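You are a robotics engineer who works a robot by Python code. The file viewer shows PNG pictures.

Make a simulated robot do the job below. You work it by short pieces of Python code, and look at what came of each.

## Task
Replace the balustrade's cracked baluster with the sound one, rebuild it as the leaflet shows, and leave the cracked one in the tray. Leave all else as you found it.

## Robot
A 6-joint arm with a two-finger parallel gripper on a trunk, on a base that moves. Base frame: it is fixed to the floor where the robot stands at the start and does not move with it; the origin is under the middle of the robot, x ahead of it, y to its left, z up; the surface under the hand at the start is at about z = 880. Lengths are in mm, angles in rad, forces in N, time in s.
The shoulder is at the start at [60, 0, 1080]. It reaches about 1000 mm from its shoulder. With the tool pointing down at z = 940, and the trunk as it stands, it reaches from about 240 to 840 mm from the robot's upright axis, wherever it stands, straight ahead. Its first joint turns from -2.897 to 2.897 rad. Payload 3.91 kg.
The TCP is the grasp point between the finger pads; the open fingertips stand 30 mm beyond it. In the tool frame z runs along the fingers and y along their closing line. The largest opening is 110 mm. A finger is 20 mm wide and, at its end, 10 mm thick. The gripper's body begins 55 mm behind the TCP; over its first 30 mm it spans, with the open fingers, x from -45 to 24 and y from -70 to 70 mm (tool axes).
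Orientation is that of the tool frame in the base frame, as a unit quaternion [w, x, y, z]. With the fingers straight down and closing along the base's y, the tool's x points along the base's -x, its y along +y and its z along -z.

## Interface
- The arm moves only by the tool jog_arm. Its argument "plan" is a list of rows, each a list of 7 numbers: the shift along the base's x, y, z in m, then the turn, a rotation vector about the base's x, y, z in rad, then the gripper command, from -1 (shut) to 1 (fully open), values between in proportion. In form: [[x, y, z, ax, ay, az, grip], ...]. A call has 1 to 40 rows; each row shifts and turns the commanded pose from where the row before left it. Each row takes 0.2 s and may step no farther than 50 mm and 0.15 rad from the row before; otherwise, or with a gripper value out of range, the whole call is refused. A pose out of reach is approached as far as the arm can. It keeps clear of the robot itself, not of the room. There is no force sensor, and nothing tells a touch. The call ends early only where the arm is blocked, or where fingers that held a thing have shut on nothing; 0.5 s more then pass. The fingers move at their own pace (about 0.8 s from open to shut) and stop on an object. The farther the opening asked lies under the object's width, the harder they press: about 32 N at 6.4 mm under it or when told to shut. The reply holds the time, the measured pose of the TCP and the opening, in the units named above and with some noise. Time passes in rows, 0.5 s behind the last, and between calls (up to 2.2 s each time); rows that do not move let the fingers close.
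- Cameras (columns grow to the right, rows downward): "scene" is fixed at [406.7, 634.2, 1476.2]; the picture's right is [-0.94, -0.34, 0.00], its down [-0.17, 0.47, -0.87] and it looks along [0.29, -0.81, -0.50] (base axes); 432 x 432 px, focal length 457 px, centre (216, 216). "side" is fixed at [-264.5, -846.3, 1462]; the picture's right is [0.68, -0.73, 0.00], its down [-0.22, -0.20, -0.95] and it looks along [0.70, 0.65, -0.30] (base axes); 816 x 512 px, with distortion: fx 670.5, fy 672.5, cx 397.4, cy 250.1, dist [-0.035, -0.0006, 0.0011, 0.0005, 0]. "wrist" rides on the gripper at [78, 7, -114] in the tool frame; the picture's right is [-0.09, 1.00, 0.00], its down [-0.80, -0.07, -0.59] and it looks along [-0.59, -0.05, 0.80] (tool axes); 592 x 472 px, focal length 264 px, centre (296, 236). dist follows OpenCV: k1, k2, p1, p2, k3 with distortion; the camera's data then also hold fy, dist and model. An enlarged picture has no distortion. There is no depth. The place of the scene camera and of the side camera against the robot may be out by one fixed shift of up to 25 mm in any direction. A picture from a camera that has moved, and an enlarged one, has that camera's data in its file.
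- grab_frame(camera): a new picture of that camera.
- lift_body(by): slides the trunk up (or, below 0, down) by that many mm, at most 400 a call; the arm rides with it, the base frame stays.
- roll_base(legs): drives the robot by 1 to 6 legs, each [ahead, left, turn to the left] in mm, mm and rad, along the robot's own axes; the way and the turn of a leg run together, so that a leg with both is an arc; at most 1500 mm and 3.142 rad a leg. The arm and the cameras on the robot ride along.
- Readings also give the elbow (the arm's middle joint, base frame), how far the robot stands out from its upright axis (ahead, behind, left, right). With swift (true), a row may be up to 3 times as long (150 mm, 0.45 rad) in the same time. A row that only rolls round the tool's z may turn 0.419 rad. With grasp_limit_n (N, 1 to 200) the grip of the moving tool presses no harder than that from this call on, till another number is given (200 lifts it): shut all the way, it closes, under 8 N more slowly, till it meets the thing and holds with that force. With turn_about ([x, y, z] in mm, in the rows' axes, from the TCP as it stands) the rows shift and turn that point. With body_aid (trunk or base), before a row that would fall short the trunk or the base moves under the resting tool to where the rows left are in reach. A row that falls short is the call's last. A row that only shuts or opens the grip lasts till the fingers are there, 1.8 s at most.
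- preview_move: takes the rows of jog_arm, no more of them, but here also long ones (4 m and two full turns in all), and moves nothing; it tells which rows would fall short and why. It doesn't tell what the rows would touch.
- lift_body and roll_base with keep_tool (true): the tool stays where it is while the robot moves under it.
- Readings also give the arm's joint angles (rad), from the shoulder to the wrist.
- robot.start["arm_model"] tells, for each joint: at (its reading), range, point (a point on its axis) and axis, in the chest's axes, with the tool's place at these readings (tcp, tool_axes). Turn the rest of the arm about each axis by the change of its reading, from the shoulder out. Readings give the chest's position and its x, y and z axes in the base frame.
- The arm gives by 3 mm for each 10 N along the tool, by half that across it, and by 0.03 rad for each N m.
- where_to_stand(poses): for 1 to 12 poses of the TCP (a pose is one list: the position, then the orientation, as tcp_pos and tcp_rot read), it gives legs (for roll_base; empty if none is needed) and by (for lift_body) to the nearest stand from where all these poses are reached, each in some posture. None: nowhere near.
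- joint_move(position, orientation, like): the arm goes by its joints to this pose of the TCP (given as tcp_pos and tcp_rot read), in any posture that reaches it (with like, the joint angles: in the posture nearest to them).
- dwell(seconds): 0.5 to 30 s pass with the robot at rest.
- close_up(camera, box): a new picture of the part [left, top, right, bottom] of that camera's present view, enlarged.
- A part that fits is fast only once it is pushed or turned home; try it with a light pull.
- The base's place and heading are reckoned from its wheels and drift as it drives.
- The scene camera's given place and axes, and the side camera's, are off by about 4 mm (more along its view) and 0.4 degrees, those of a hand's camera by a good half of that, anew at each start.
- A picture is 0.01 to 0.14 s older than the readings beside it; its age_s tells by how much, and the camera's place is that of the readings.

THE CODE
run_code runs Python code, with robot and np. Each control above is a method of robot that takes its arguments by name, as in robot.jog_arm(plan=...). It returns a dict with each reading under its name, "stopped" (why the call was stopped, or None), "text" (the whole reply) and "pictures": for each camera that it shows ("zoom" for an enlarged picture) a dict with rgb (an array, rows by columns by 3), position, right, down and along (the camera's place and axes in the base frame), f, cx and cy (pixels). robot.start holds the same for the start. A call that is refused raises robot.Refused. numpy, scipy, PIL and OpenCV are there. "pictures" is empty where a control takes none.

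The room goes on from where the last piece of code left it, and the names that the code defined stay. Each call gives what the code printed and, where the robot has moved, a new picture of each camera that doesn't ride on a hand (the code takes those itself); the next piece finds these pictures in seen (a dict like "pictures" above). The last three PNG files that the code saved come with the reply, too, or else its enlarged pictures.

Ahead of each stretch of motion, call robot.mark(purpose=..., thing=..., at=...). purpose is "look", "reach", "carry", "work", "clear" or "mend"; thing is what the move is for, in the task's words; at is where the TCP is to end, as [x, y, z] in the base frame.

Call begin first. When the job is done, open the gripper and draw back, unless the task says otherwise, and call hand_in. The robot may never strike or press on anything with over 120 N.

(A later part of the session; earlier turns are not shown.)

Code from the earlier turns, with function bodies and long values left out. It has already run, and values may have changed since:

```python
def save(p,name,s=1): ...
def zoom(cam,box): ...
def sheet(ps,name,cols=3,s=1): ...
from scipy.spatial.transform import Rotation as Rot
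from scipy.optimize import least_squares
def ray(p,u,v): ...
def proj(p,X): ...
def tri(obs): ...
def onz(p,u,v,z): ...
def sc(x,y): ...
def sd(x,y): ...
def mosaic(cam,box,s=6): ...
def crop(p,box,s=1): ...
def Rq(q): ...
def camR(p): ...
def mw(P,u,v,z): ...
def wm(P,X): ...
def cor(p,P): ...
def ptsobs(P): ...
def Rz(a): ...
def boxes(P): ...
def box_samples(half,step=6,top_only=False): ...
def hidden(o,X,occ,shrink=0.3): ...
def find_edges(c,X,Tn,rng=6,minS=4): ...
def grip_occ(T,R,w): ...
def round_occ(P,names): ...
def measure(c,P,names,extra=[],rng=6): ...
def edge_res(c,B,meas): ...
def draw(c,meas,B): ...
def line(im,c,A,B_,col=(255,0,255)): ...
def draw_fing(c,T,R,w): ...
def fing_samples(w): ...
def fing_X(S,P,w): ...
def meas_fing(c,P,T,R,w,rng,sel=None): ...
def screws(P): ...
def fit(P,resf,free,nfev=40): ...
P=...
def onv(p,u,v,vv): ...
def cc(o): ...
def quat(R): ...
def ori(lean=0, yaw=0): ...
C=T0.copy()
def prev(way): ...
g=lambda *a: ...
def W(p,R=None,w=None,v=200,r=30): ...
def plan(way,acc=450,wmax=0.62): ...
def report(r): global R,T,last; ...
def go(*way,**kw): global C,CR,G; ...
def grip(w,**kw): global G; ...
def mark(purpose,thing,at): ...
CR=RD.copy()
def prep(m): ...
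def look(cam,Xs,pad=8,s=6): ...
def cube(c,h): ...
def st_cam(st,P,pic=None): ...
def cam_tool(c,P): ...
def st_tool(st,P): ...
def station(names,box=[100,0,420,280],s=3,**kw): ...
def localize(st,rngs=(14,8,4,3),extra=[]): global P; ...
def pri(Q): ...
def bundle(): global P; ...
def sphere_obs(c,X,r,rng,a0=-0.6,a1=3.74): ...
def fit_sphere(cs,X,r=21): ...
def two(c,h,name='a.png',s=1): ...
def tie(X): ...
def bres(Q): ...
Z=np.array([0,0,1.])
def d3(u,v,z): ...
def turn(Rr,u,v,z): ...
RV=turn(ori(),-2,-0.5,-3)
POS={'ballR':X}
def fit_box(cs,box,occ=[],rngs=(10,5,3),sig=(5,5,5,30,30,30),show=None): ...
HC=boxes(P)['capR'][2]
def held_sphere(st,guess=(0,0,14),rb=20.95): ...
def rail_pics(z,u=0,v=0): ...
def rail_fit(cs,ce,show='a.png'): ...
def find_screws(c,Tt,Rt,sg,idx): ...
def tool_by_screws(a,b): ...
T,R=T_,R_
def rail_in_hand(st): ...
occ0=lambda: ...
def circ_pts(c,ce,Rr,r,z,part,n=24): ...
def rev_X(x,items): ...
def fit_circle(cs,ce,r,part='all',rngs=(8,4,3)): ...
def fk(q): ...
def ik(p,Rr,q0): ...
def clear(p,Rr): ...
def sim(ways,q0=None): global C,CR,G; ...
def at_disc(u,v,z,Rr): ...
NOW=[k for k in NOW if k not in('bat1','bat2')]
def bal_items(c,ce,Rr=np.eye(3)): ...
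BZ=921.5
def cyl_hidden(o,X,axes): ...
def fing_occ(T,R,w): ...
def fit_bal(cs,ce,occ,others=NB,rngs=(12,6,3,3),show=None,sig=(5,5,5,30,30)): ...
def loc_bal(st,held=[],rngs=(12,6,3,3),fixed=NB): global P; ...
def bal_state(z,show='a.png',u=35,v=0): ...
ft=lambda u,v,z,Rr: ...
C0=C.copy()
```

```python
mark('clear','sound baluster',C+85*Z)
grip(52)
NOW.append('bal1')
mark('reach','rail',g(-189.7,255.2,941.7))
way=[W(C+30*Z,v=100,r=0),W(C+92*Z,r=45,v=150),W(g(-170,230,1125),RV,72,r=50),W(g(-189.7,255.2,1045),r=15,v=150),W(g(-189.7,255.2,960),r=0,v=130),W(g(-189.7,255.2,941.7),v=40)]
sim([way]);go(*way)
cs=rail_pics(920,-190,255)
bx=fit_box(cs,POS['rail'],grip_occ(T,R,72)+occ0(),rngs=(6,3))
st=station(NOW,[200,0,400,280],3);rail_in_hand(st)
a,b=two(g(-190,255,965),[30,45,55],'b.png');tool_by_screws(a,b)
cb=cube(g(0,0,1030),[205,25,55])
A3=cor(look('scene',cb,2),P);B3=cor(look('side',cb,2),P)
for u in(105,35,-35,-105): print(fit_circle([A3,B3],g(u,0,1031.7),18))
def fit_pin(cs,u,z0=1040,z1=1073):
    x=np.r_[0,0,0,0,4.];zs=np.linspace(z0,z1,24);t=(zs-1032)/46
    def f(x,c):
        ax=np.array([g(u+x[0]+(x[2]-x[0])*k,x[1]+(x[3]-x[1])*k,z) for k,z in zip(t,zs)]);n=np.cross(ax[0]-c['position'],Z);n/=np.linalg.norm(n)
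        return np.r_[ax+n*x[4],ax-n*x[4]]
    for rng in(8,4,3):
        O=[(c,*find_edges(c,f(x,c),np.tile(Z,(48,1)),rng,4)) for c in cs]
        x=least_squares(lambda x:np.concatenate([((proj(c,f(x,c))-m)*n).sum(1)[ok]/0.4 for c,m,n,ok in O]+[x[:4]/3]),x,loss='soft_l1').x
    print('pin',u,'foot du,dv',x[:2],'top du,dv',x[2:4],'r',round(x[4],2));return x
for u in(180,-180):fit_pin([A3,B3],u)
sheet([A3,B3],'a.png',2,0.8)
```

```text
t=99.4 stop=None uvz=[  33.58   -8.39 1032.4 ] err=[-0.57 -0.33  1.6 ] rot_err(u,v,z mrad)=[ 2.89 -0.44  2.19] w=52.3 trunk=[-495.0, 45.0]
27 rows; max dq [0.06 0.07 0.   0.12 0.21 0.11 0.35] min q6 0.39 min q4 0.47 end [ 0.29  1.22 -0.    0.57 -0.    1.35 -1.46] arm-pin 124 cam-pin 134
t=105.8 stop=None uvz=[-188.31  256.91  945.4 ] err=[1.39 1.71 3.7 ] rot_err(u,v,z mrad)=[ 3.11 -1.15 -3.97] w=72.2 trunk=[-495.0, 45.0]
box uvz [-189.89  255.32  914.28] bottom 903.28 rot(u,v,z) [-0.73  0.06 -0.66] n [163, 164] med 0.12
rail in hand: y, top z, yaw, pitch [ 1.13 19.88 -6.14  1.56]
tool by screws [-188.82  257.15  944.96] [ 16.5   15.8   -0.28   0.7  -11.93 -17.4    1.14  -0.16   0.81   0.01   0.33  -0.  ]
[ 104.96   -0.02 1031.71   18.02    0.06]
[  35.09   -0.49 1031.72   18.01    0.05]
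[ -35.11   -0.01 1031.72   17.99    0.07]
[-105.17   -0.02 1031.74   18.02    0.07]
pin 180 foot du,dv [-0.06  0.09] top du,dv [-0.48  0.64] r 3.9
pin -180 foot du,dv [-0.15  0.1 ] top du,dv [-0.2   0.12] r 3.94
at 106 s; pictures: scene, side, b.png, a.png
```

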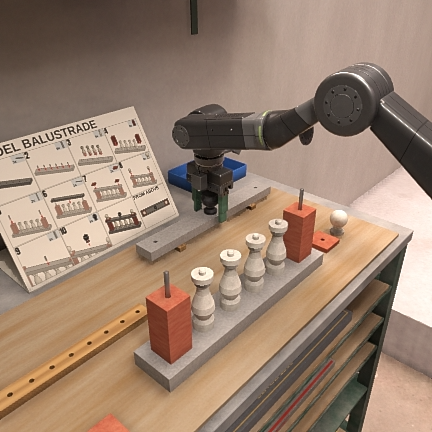

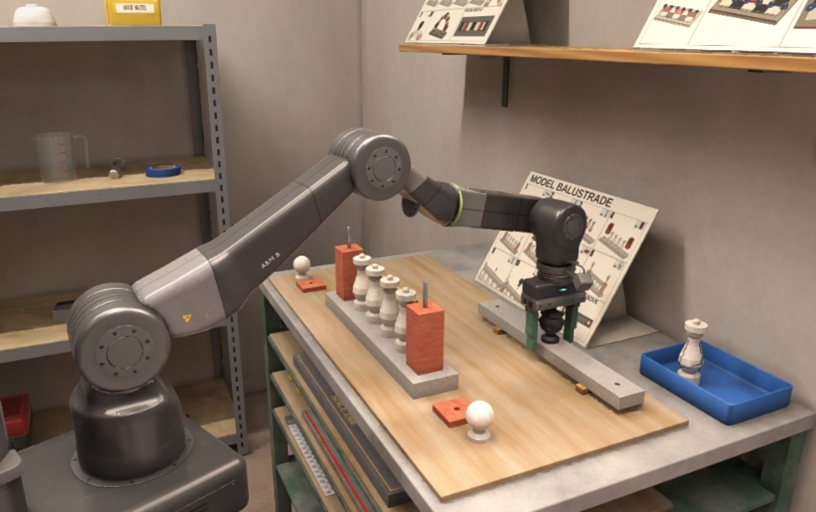

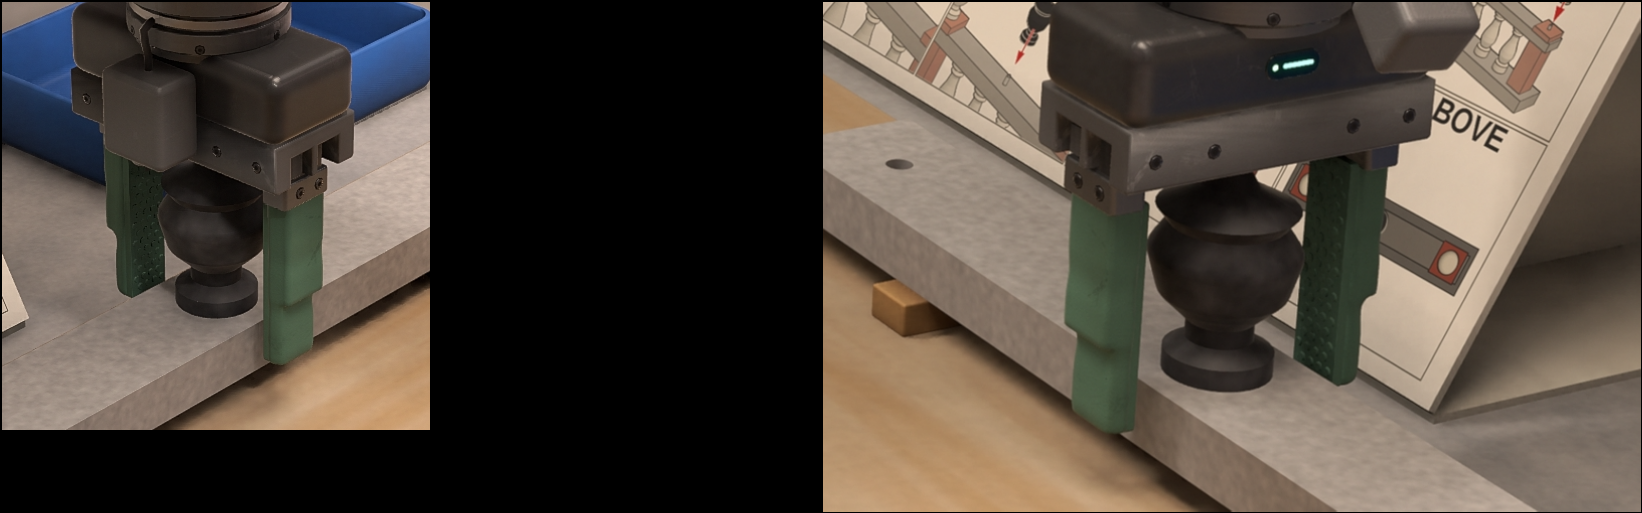

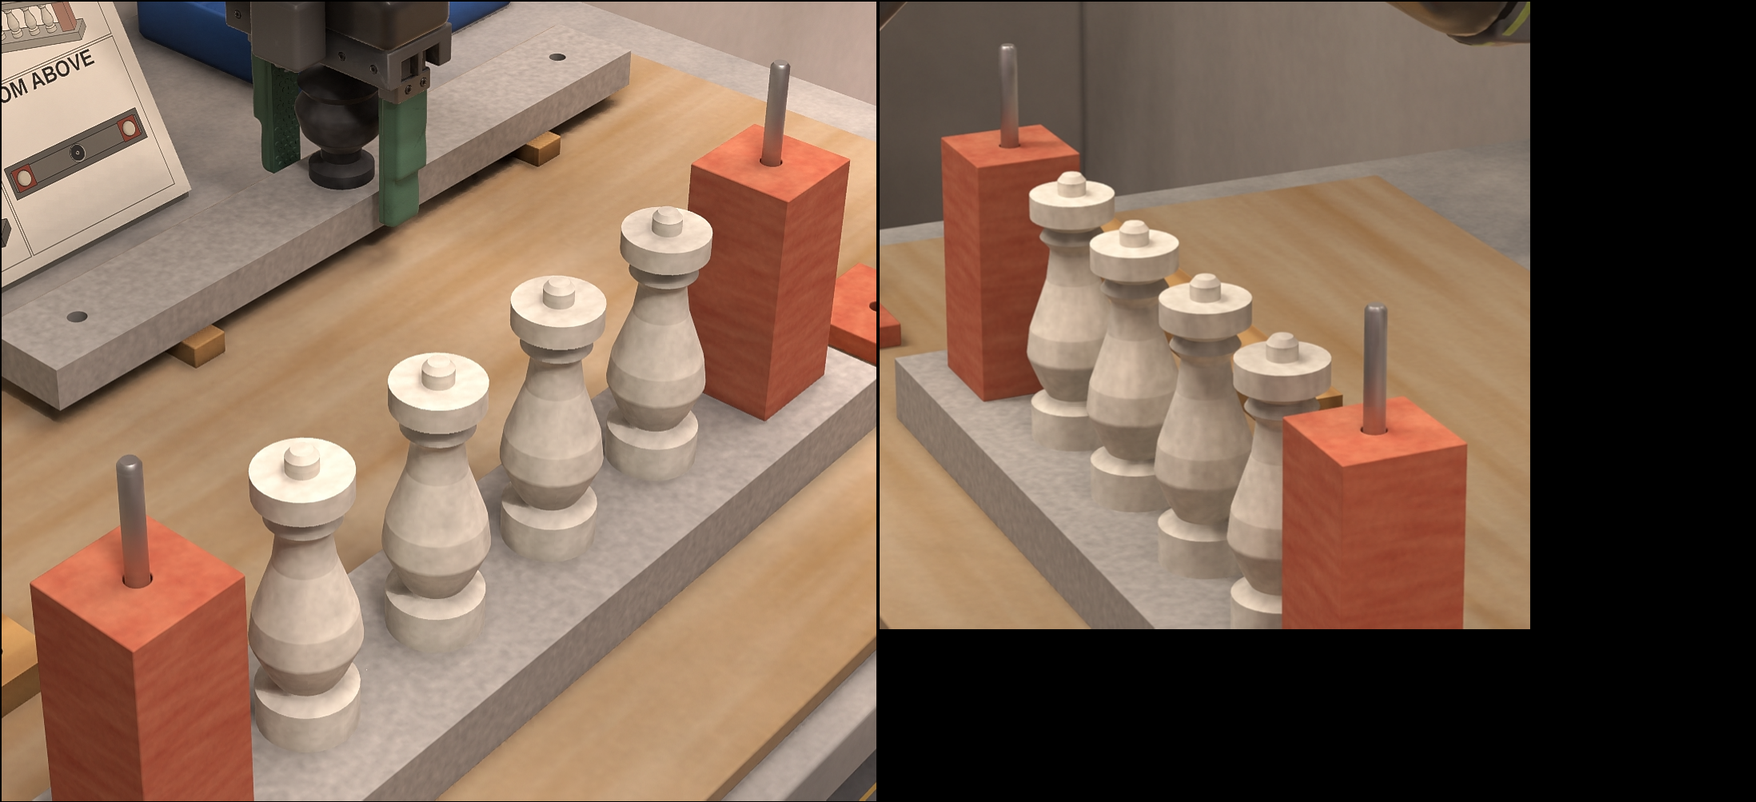

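```python
go(W(C+d3(-0.9,-1.1,-2.3),v=15))
grip(0)
assert 50<last['grip_width']<54
st=station(NOW,[200,0,400,150],3);x=rail_in_hand(st)
assert x[1]<20
mark('carry','rail',g(0,0,1070))
go(W(C+12*Z,v=30,r=0),W(g(-190,255,1141),r=160,v=130),W(g(-0.6,0,1141),r=10,v=150),W(g(-0.6,0,1125.5),v=35))
cs=rail_pics(1080);bx=rail_fit(cs,T-(x[1]+11)*Z)
st=station(NOW,[200,0,400,150],3);x=rail_in_hand(st)
```

```text
t=106.4 stop=None uvz=[-190.27  254.25  941.9 ] err=[0.33 0.15 2.5 ] rot_err(u,v,z mrad)=[ 3.11 -1.15 -3.97] w=72.2 trunk=[-495.0, 45.0]
t=107.5 stop=None uvz=[-188.86  255.3   941.7 ] err=[1.74 1.2  2.3 ] rot_err(u,v,z mrad)=[ 0.88  2.16 -1.19] w=52.0 trunk=[-495.0, 45.0]
rail in hand: y, top z, yaw, pitch [-0.01 16.87 -3.59 -2.34]
t=112.7 stop=None uvz=[  -0.37    0.81 1128.5 ] err=[0.23 0.81 3.  ] rot_err(u,v,z mrad)=[ 0.88  2.16 -1.19] w=52.0 trunk=[-495.0, 45.0]
box uvz [  -1.2     0.61 1100.26] bottom 1089.26 rot(u,v,z) [-1.4  -1.84 -1.59] n [160, 153] med 0.13
 holes [array([ 178.83,    0.92, 1088.93]), array([-181.27,    0.34, 1089.59])]
rail in hand: y, top z, yaw, pitch [ 0.01 16.92 -3.63 -0.99]
at 113 s; pictures: scene, side, a.png
```

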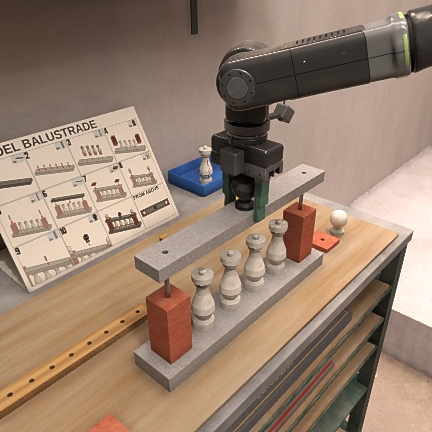

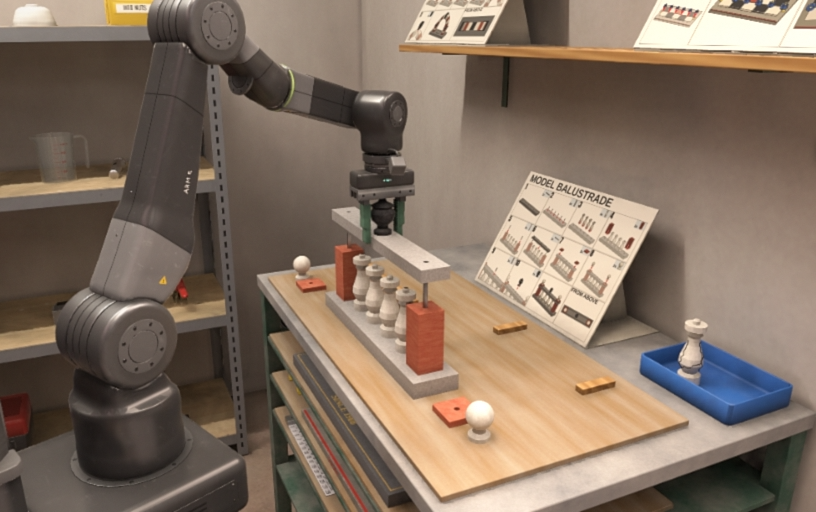

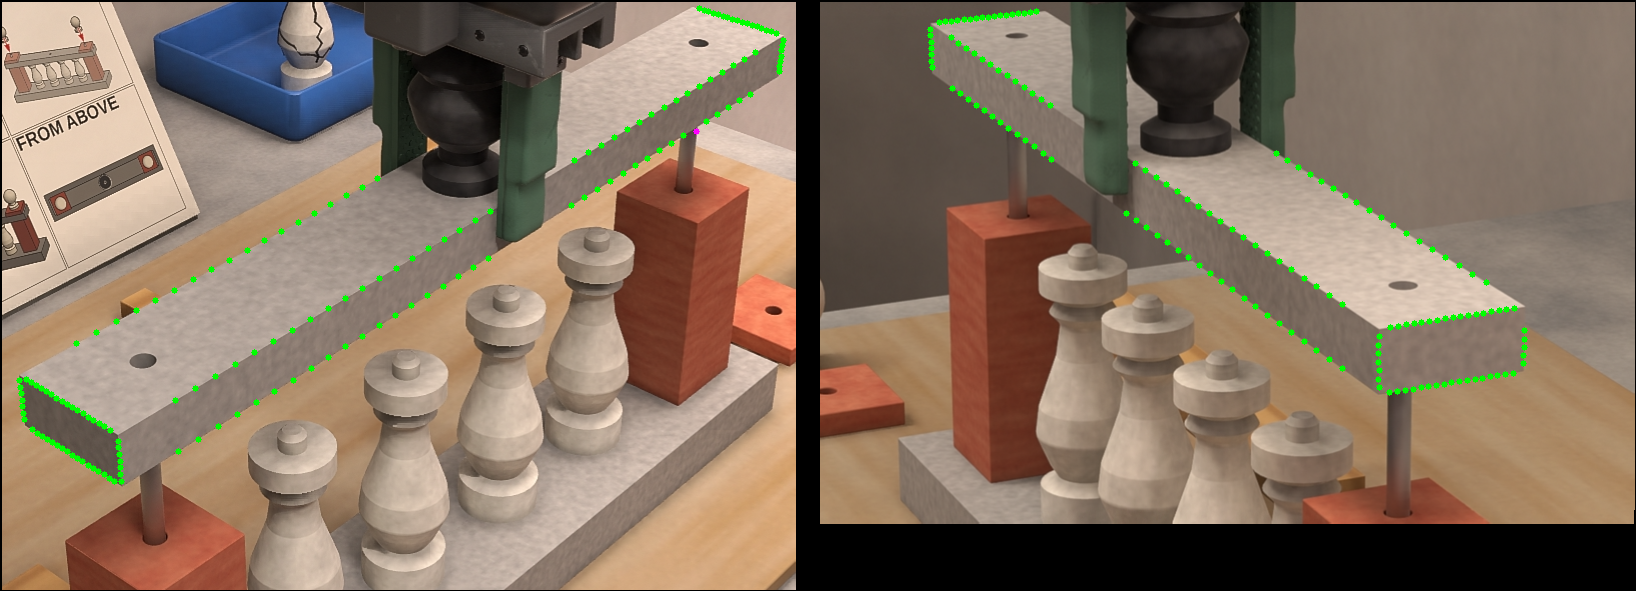

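```python
go(W(C+d3(0.8,-0.3,-5),v=20,r=0),W(C+d3(0.8,-0.3,-17.5),v=18))
cs=rail_pics(1070);bx=rail_fit(cs,T-(x[1]+11)*Z)
```

```text
t=114.1 stop=None uvz=[   0.62   -0.46 1111.6 ] err=[ 0.42 -0.16  3.6 ] rot_err(u,v,z mrad)=[ 0.34 -0.61 -3.96] w=52.0 trunk=[-495.0, 45.0]
box uvz [  -0.71    0.3  1083.17] bottom 1072.17 rot(u,v,z) [-1.73 -1.74 -2.4 ] n [160, 156] med 0.13
 holes [array([ 179.32,    0.75, 1071.85]), array([-180.77,   -0.11, 1072.48])]
at 114 s; pictures: scene, side, a.png
```

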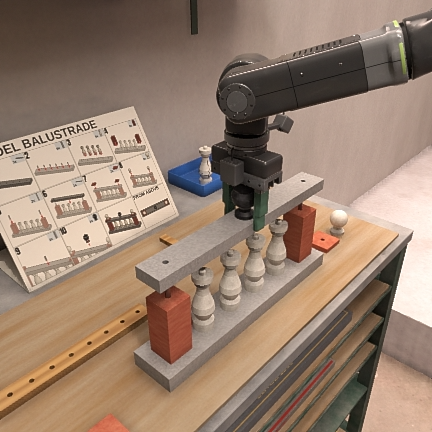

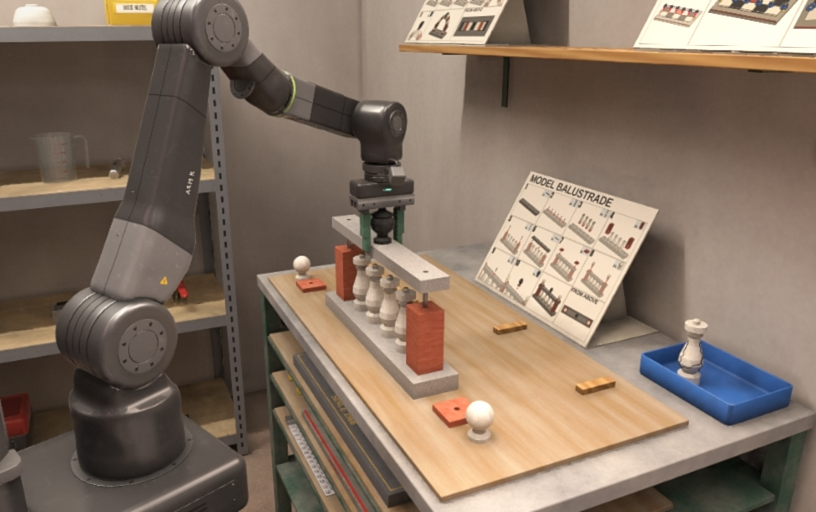

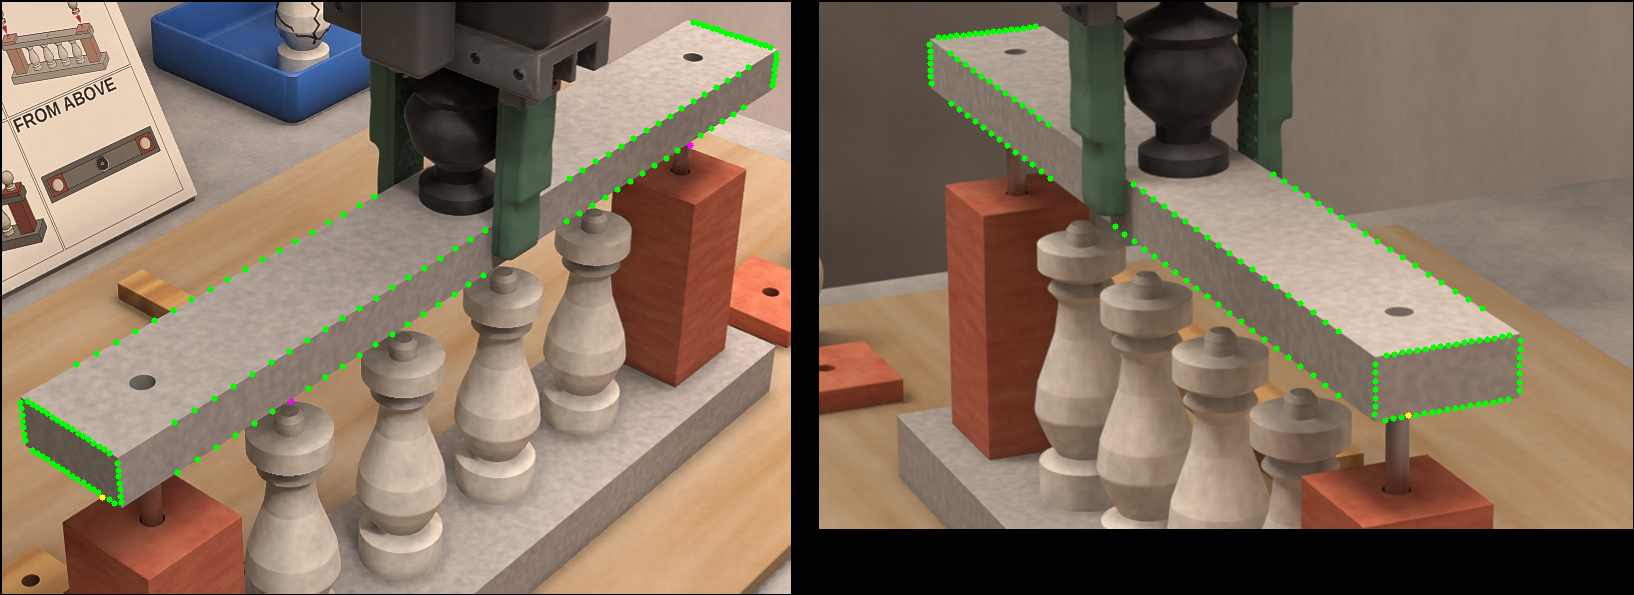

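```python
go(W(C+d3(0.5,-0.35,-26),turn(CR,0,0,2),v=30,r=0),W(C+d3(0.5,-0.35,-37),v=14))
cs=rail_pics(1045);bx=rail_fit(cs,T-(x[1]+11)*Z)
```

```text
t=116.1 stop=None uvz=[  -0.64   -0.37 1073.4 ] err=[-1.34  0.28  2.4 ] rot_err(u,v,z mrad)=[ 2.    0.5  -4.86] w=52.0 trunk=[-495.0, 45.0]
box uvz [  -0.17   -0.34 1045.87] bottom 1034.86 rot(u,v,z) [-1.51 -1.92 -1.8 ] n [158, 147] med 0.14
 holes [array([ 179.86,    0.  , 1034.52]), array([-180.24,   -0.65, 1035.21])]
at 116 s; pictures: scene, side, a.png
```

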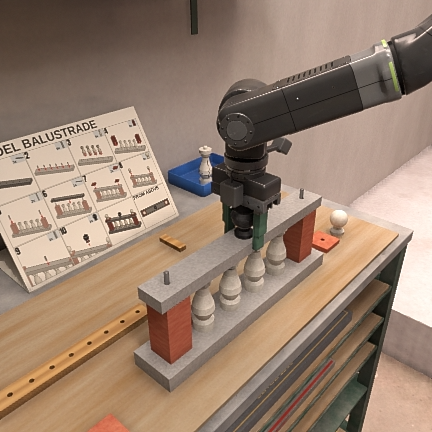

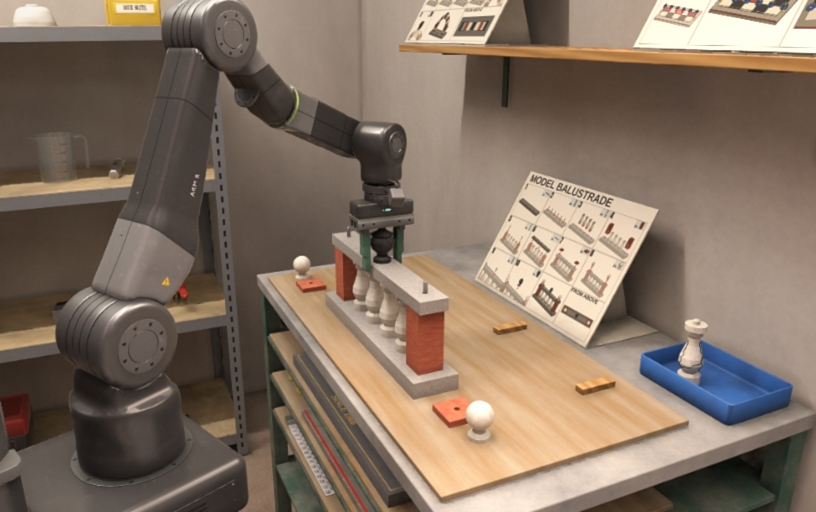

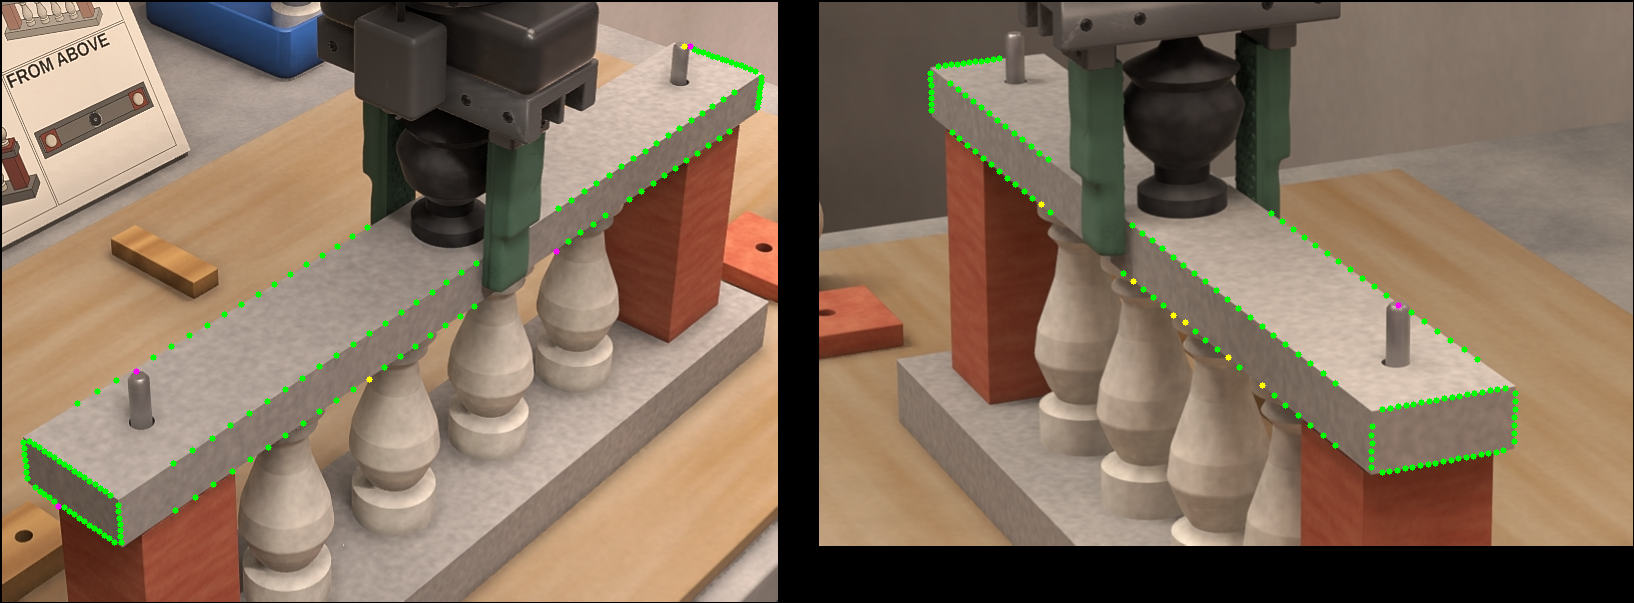

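```python
mark('work','rail',C-7*Z)
go(W(C+d3(0,0.25,-7),v=12))
cs=rail_pics(1045);bx=rail_fit(cs,g(0,0,1042.8))
st=station(NOW,[200,0,400,150],3);x=rail_in_hand(st)
```

```text
t=117.2 stop=None uvz=[   0.87    0.41 1070.8 ] err=[0.17 0.81 6.8 ] rot_err(u,v,z mrad)=[ 2.55  3.28 -4.85] w=52.0 trunk=[-495.0, 45.0]
box uvz [   0.17    0.09 1042.64] bottom 1031.63 rot(u,v,z) [-0.64 -0.06 -1.93] n [159, 145] med 0.14
 holes [array([ 180.22,    0.44, 1031.62]), array([-179.88,   -0.25, 1031.65])]
rail in hand: y, top z, yaw, pitch [ 0.01 16.83 -3.6   0.56]
at 117 s; pictures: scene, side, a.png
```

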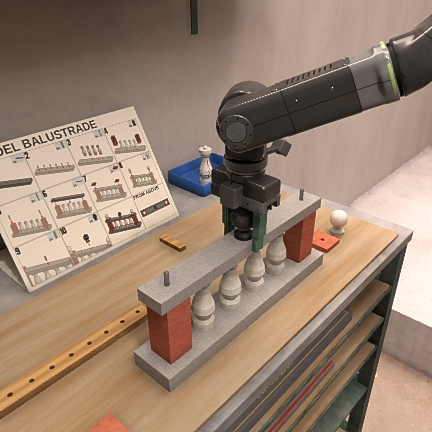

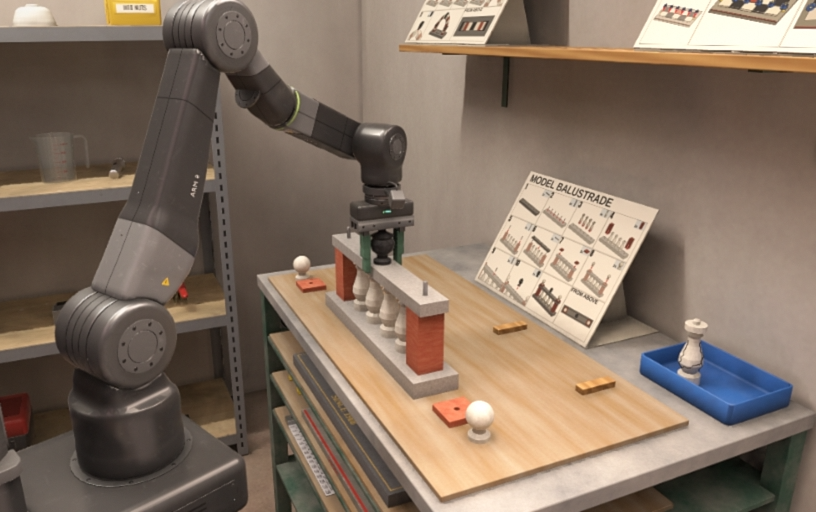

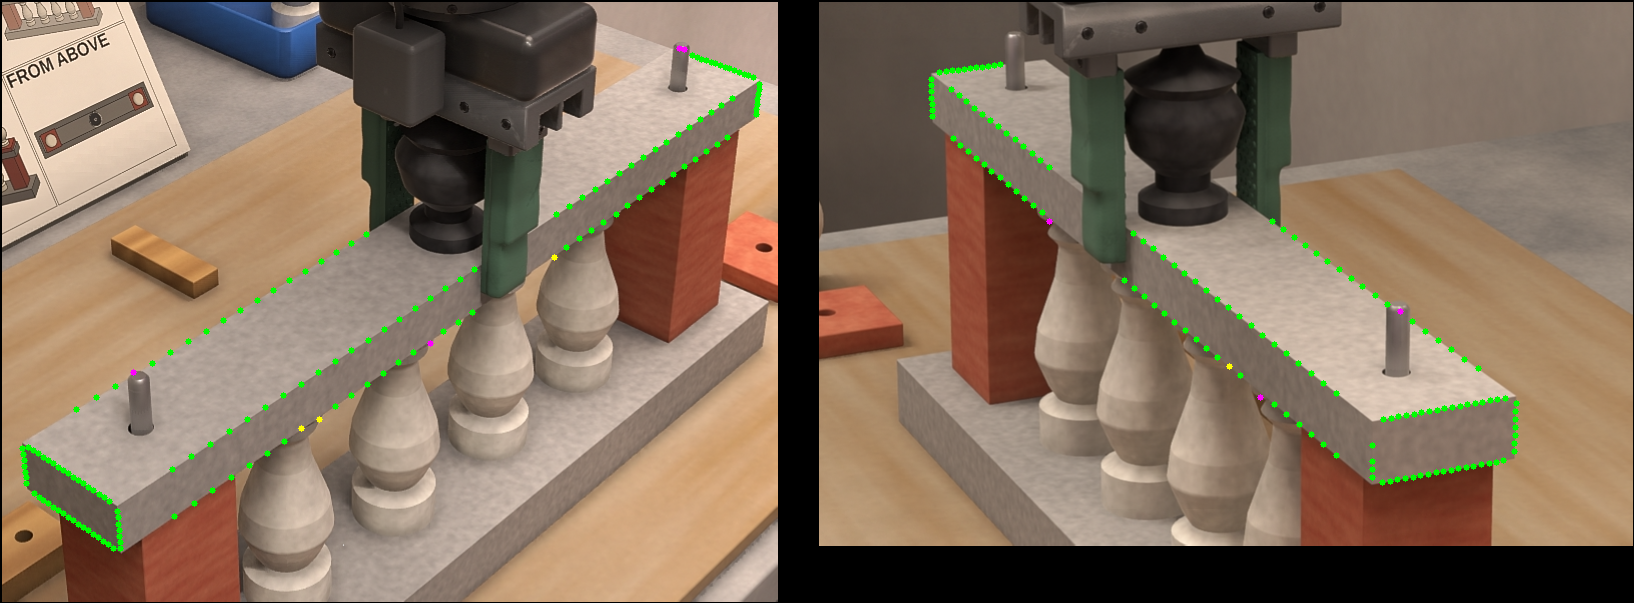

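```python
go(W(C+4*Z,v=20))
mark('clear','rail',C+55*Z)
grip(74)
NOW+=['rail','urn','bat1','bat2']
mark('reach','right cap',g(-295.6,0,921))
go(W(g(0.5,-0.3,1125),RV,r=40,v=150),W(g(-295.6,0,1125),r=55),W(g(-295.6,0,940),r=0),W(g(-295.6,0,921),v=45))
def cap_in_hand(st,guess):
    c=st_cam(st,P);Tt,Rt=cam_tool(c,P)
    bx=fit_box([c],guess,fing_occ(Tt,Rt,st['gw']),rngs=(16,8,4,3),sig=(5,5,5,3,3,30))
    print('cap in hand',Rt.T@(bx[0]-Tt),'yaw',Rot.from_matrix(bx[1]@Rz(P['th']).T@ori()@Rt.T).as_rotvec()[2]*1000);return Rt.T@(bx[0]-Tt)
st=station(NOW,[220,120,370,260],3);h=cap_in_hand(st,POS['capR']);save(st['w'],'b.png')
cs=rail_pics(1045);bx=rail_fit(cs,g(0,0,1042.8));POS['rail']=bx
PINS={u:fit_pin(cs,u,1058,1074) for u in(180,-180)}
```

```text
t=117.9 stop=None uvz=[   1.82   -0.95 1071.  ] err=[ 1.12 -0.55  3.  ] rot_err(u,v,z mrad)=[ 2.    0.51 -7.63] w=52.0 trunk=[-495.0, 45.0]
t=118.7 stop=None uvz=[   1.31   -0.63 1071.7 ] err=[ 0.61 -0.23  3.7 ] rot_err(u,v,z mrad)=[2.55 3.27 4.02] w=73.9 trunk=[-495.0, 45.0]
t=123.0 stop=None uvz=[-295.12   -1.05  924.2 ] err=[ 0.48 -1.05  3.2 ] rot_err(u,v,z mrad)=[ 4.77 -0.04 -1.19] w=73.9 trunk=[-495.0, 45.0]
box uvz [-294.36    0.31  898.18] bottom 892.53 rot(u,v,z) [-1.49  8.66 -3.47] n [101] med 0.2
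cap in hand [-0.53 -0.99 26.52] yaw 3.174765374949656
box uvz [   0.3    -0.96 1042.71] bottom 1031.7 rot(u,v,z) [-0.58 -0.35 -1.38] n [179, 120] med 0.13
 holes [array([ 180.35,   -0.71, 1031.64]), array([-179.75,   -1.2 , 1031.77])]
pin 180 foot du,dv [ 0.18 -0.24] top du,dv [-0.07  0.12] r 3.96
pin -180 foot du,dv [-0.22 -0.07] top du,dv [-0.13 -1.15] r 3.95
at 123 s; pictures: scene, side, b.png, a.png
```

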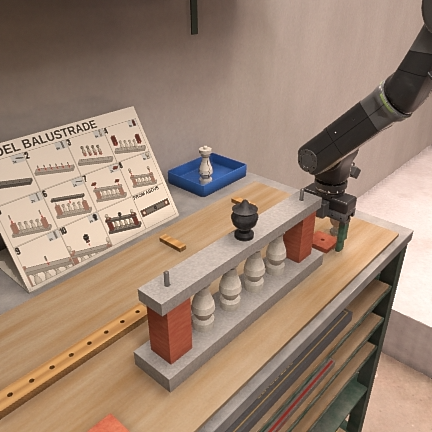

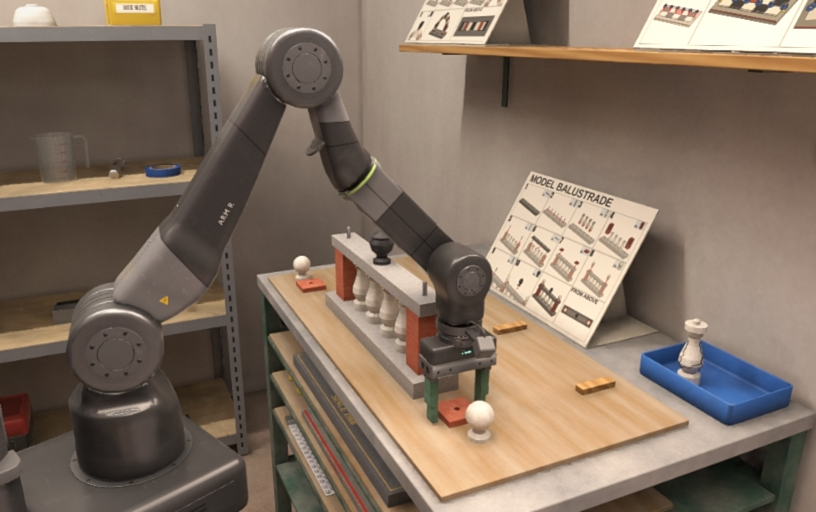

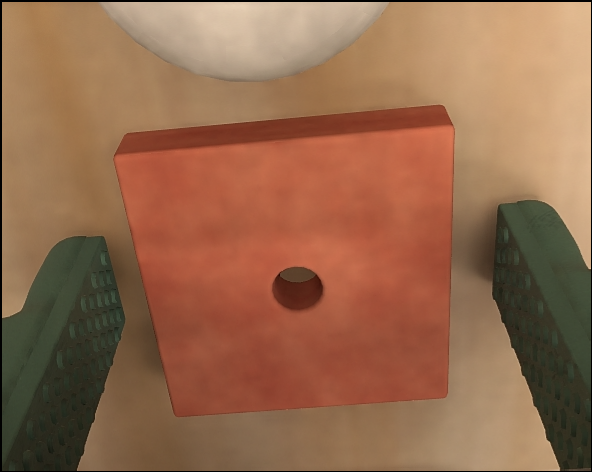

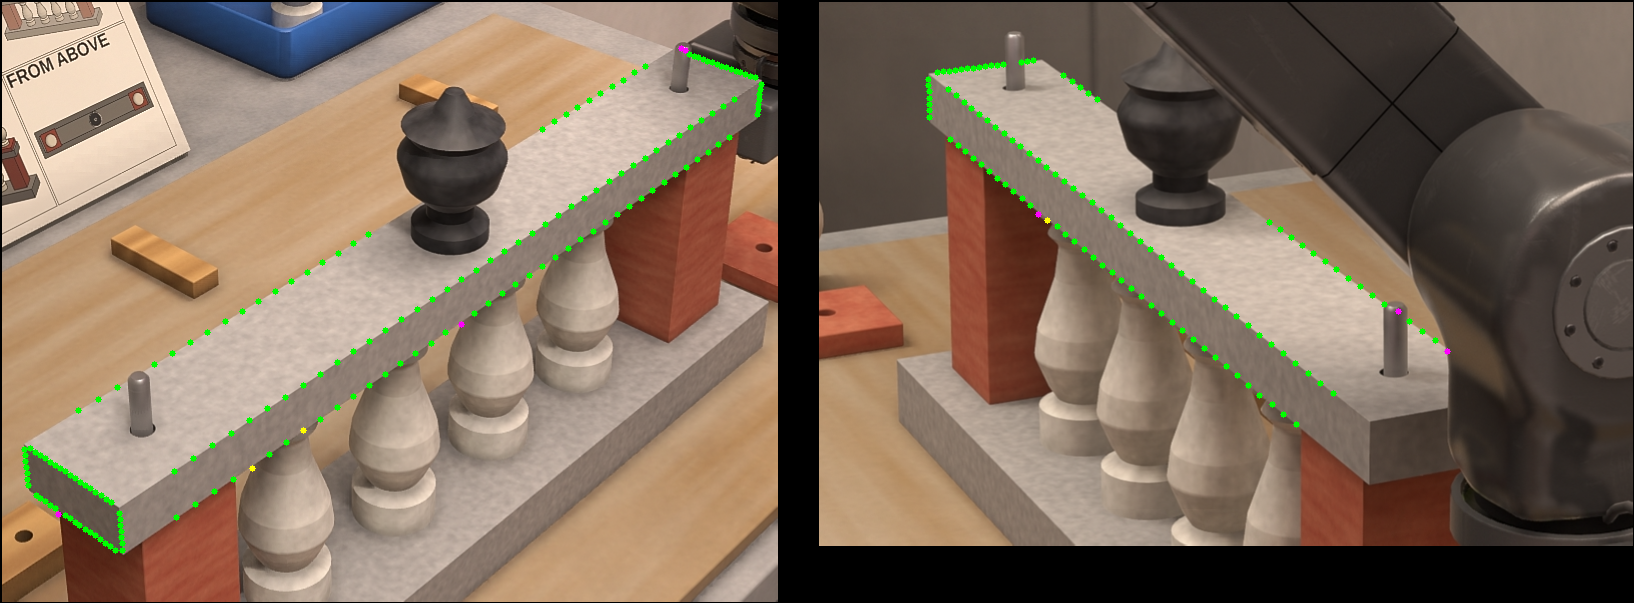

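```python
grip(0)
assert 55<last['grip_width']<59
mark('carry','right cap',g(-180.2,-1,1086))
go(W(C+10*Z,v=60,r=0),W(g(-295.6,0,1130),r=55),W(g(-181.2,-0.6,1130),r=9,v=120),W(g(-181.2,-0.6,1116.5),v=40))
def cap_state(u,name='a.png'):
    a,b=two(g(u,0,1075),[30,40,28],name)
    return fit_box([a,b],(T+R@np.array([h[0],0,h[2]]),Rz(P['th']),HC),fing_occ(T,R,57)+[(g(u,0,1065),Rz(P['th']),np.array([5,5,14]))])
bx=cap_state(-180)
```

```text
t=124.3 stop=None uvz=[-295.13   -0.83  924.4 ] err=[ 0.47 -0.83  3.4 ] rot_err(u,v,z mrad)=[ 2.    0.5  -1.19] w=57.2 trunk=[-495.0, 45.0]
t=127.4 stop=None uvz=[-182.31   -1.48 1120.2 ] err=[-1.11 -0.88  3.7 ] rot_err(u,v,z mrad)=[-0.78  1.05 -1.19] w=57.2 trunk=[-495.0, 45.0]
box uvz [-181.26   -1.1  1093.75] bottom 1088.1 rot(u,v,z) [-4.08  2.75 -1.24] n [78, 74] med 0.44
at 127 s; pictures: scene, side, a.png
```

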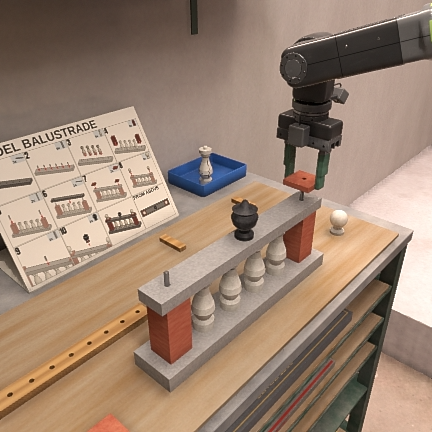

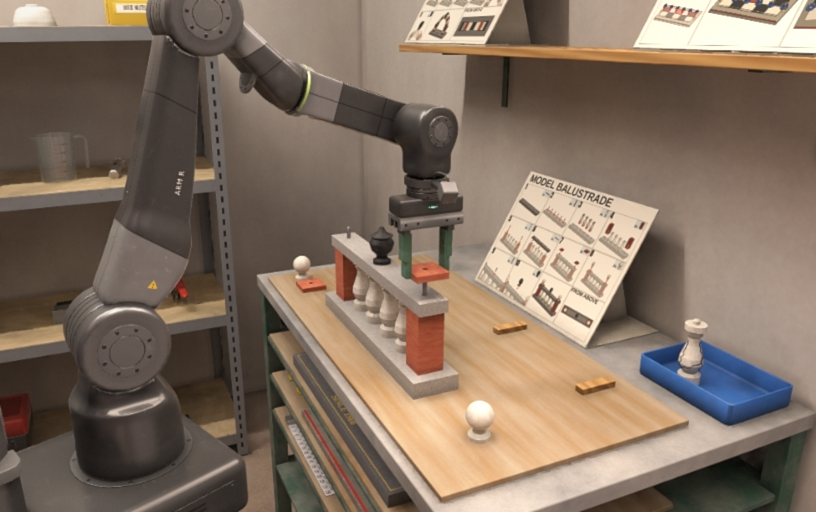

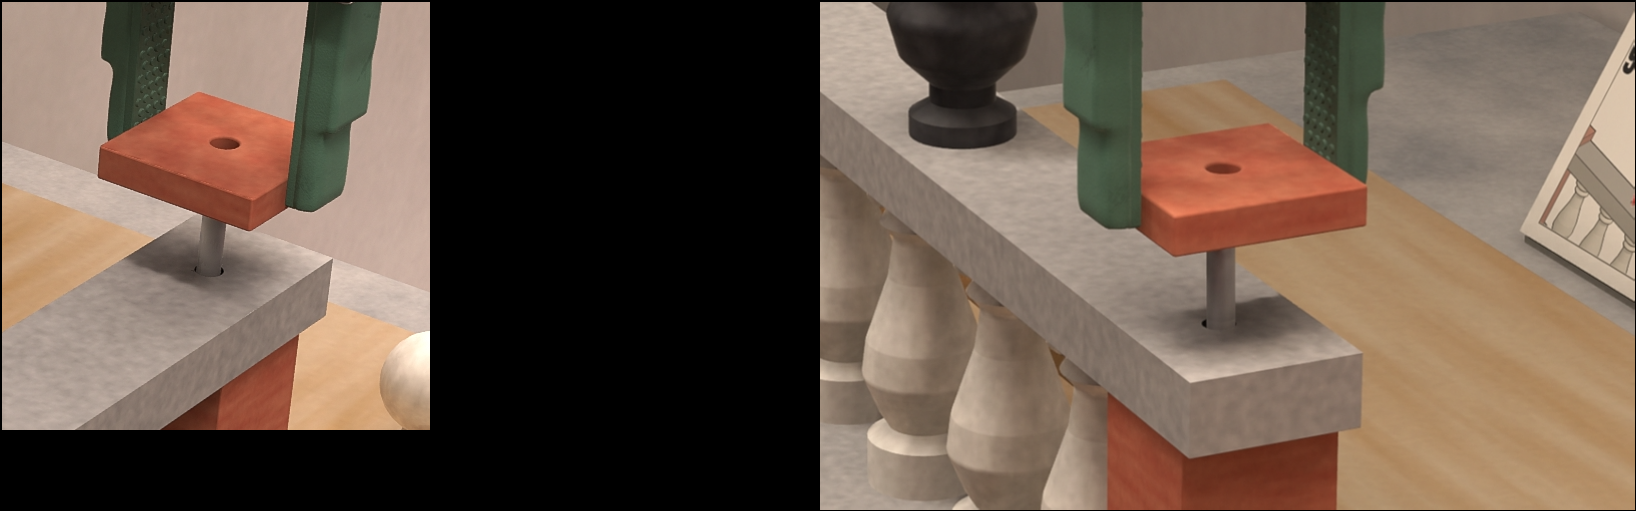

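```python
e0=T[2]-C[2]
go(W(C+d3(0.9,0.2,-5),v=25,r=0),W(C+d3(0.9,0.2,-17),v=22))
assert T[2]-C[2]<e0+2.5
go(W(C+d3(0,0.3,-13),v=35,r=0),W(C+d3(0,0.3,-19.2),v=15))
bx=cap_state(-180)
```

```text
t=128.6 stop=None uvz=[-181.37   -0.78 1102.6 ] err=[-1.07 -0.38  3.1 ] rot_err(u,v,z mrad)=[-0.78  1.05 -1.19] w=57.2 trunk=[-495.0, 45.0]
t=129.8 stop=None uvz=[-179.47    0.16 1086.3 ] err=[0.83 0.26 6.  ] rot_err(u,v,z mrad)=[ 0.34 -0.61 -1.19] w=57.2 trunk=[-495.0, 45.0]
box uvz [-179.21   -0.27 1059.59] bottom 1053.94 rot(u,v,z) [-2.81 -0.28 -1.45] n [74, 69] med 0.44
at 130 s; pictures: scene, side, a.png
```

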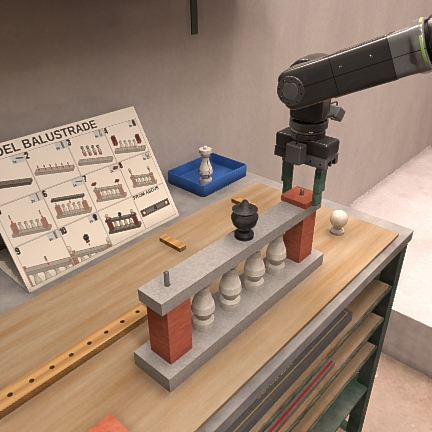

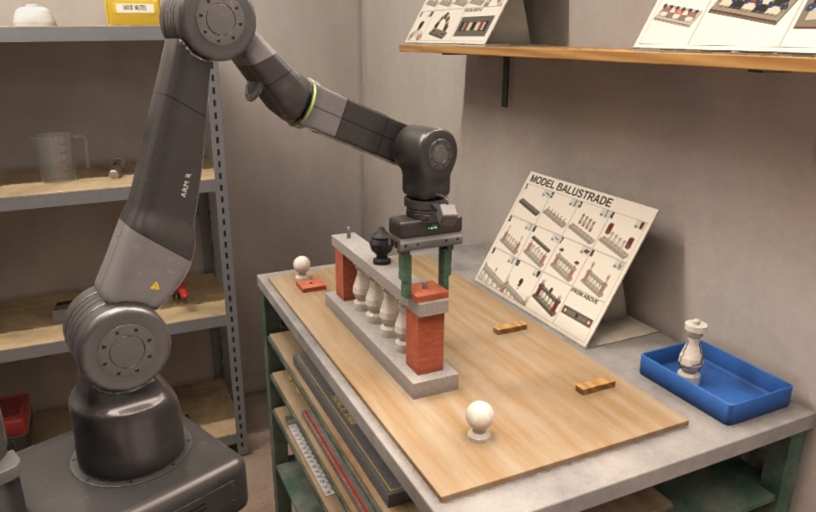

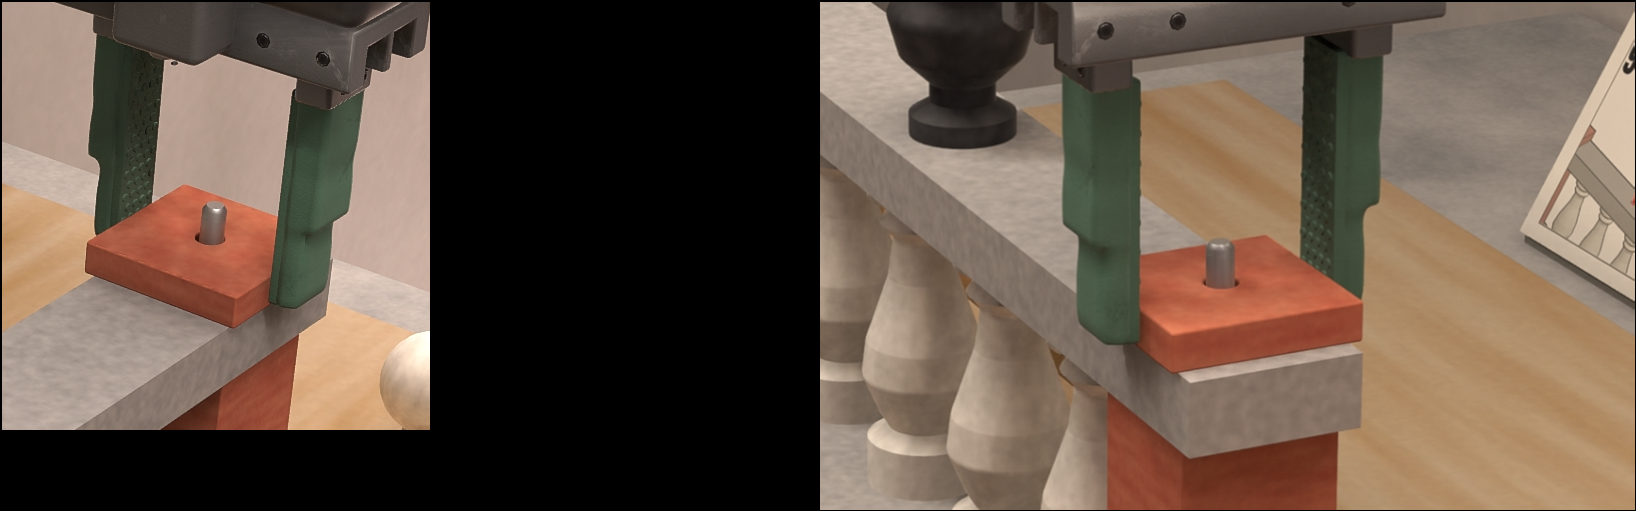

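```python
mark('clear','right cap',C+50*Z)
grip(74);NOW.append('capR')
mark('reach','left cap',g(339.8,-39.7,920.8))
go(W(C+92*Z,r=70),W(g(40,0,1172),r=60),W(g(339.8,-39.7,1135),r=75),W(g(339.8,-39.7,940),r=0),W(g(339.8,-39.7,920.8),v=45))
st=station(NOW,[220,120,370,260],3);h=cap_in_hand(st,(g(340.3,-39.8,897.3),Rz(P['th']),HC));save(st['w'],'b.png')
```

```text
t=130.7 stop=None uvz=[-179.65   -1.06 1080.9 ] err=[ 0.65 -0.96  0.6 ] rot_err(u,v,z mrad)=[ 2.    0.5  -1.19] w=74.1 trunk=[-495.0, 45.0]
t=136.5 stop=None uvz=[338.38 -39.41 922.1 ] err=[-1.42  0.29  1.3 ] rot_err(u,v,z mrad)=[ 0.34 -0.61 -1.19] w=74.1 trunk=[-495.0, 45.0]
box uvz [340.82 -38.9  897.67] bottom 892.01 rot(u,v,z) [ 0.64 10.33 -0.73] n [101] med 0.28
cap in hand [-2.45 -0.54 24.94] yaw 6.379740264102313
at 137 s; pictures: scene, side, b.png
```

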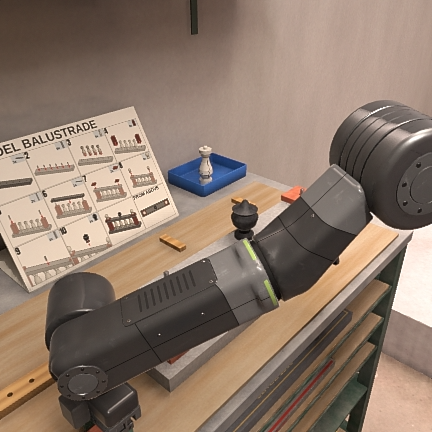

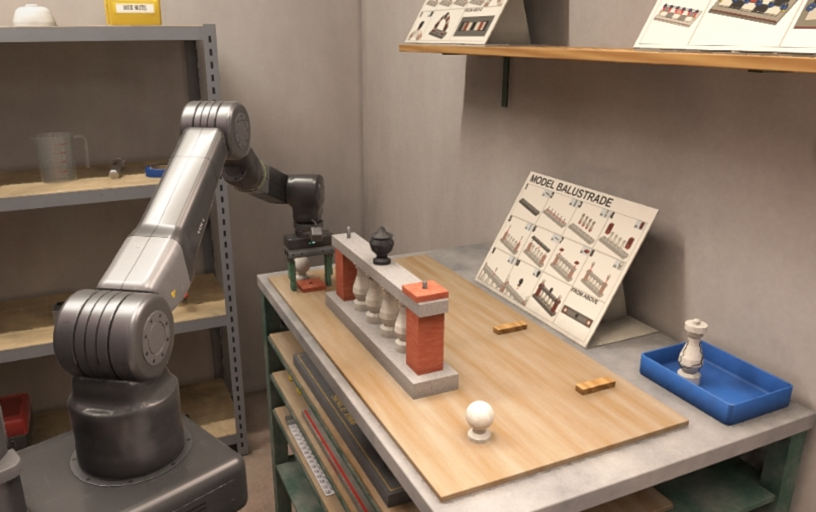

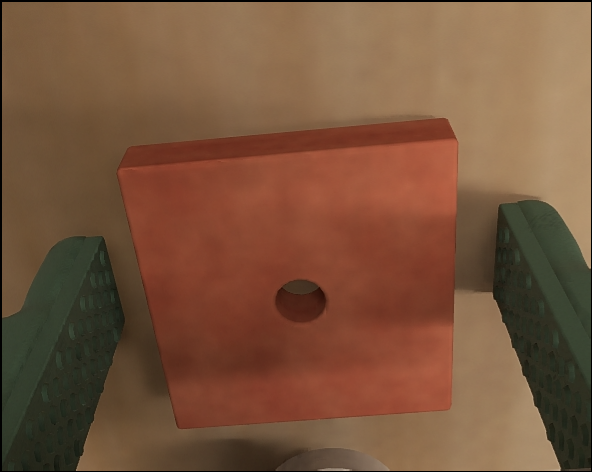

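```python
grip(0)
assert 55<last['grip_width']<59
mark('carry','left cap',g(177.5,0,1084.5))
go(W(C+10*Z,v=60,r=0),W(g(339.8,-39.7,1130),r=75),W(g(177.4,0.5,1130),r=9,v=150),W(g(177.4,0.5,1116),v=40))
bx=cap_state(180)
```

```text
t=137.6 stop=None uvz=[338.82 -40.45 924.7 ] err=[-0.98 -0.75  3.9 ] rot_err(u,v,z mrad)=[ 2.57 -3.93 -3.97] w=57.3 trunk=[-495.0, 45.0]
t=140.8 stop=None uvz=[ 178.13   -0.78 1119.1 ] err=[ 0.73 -1.28  3.1 ] rot_err(u,v,z mrad)=[-0.78  1.05 -1.19] w=57.3 trunk=[-495.0, 45.0]
box uvz [ 179.57    0.2  1092.92] bottom 1087.27 rot(u,v,z) [-8.05  7.38 -5.41] n [68, 74] med 0.54
at 141 s; pictures: scene, side, a.png
```

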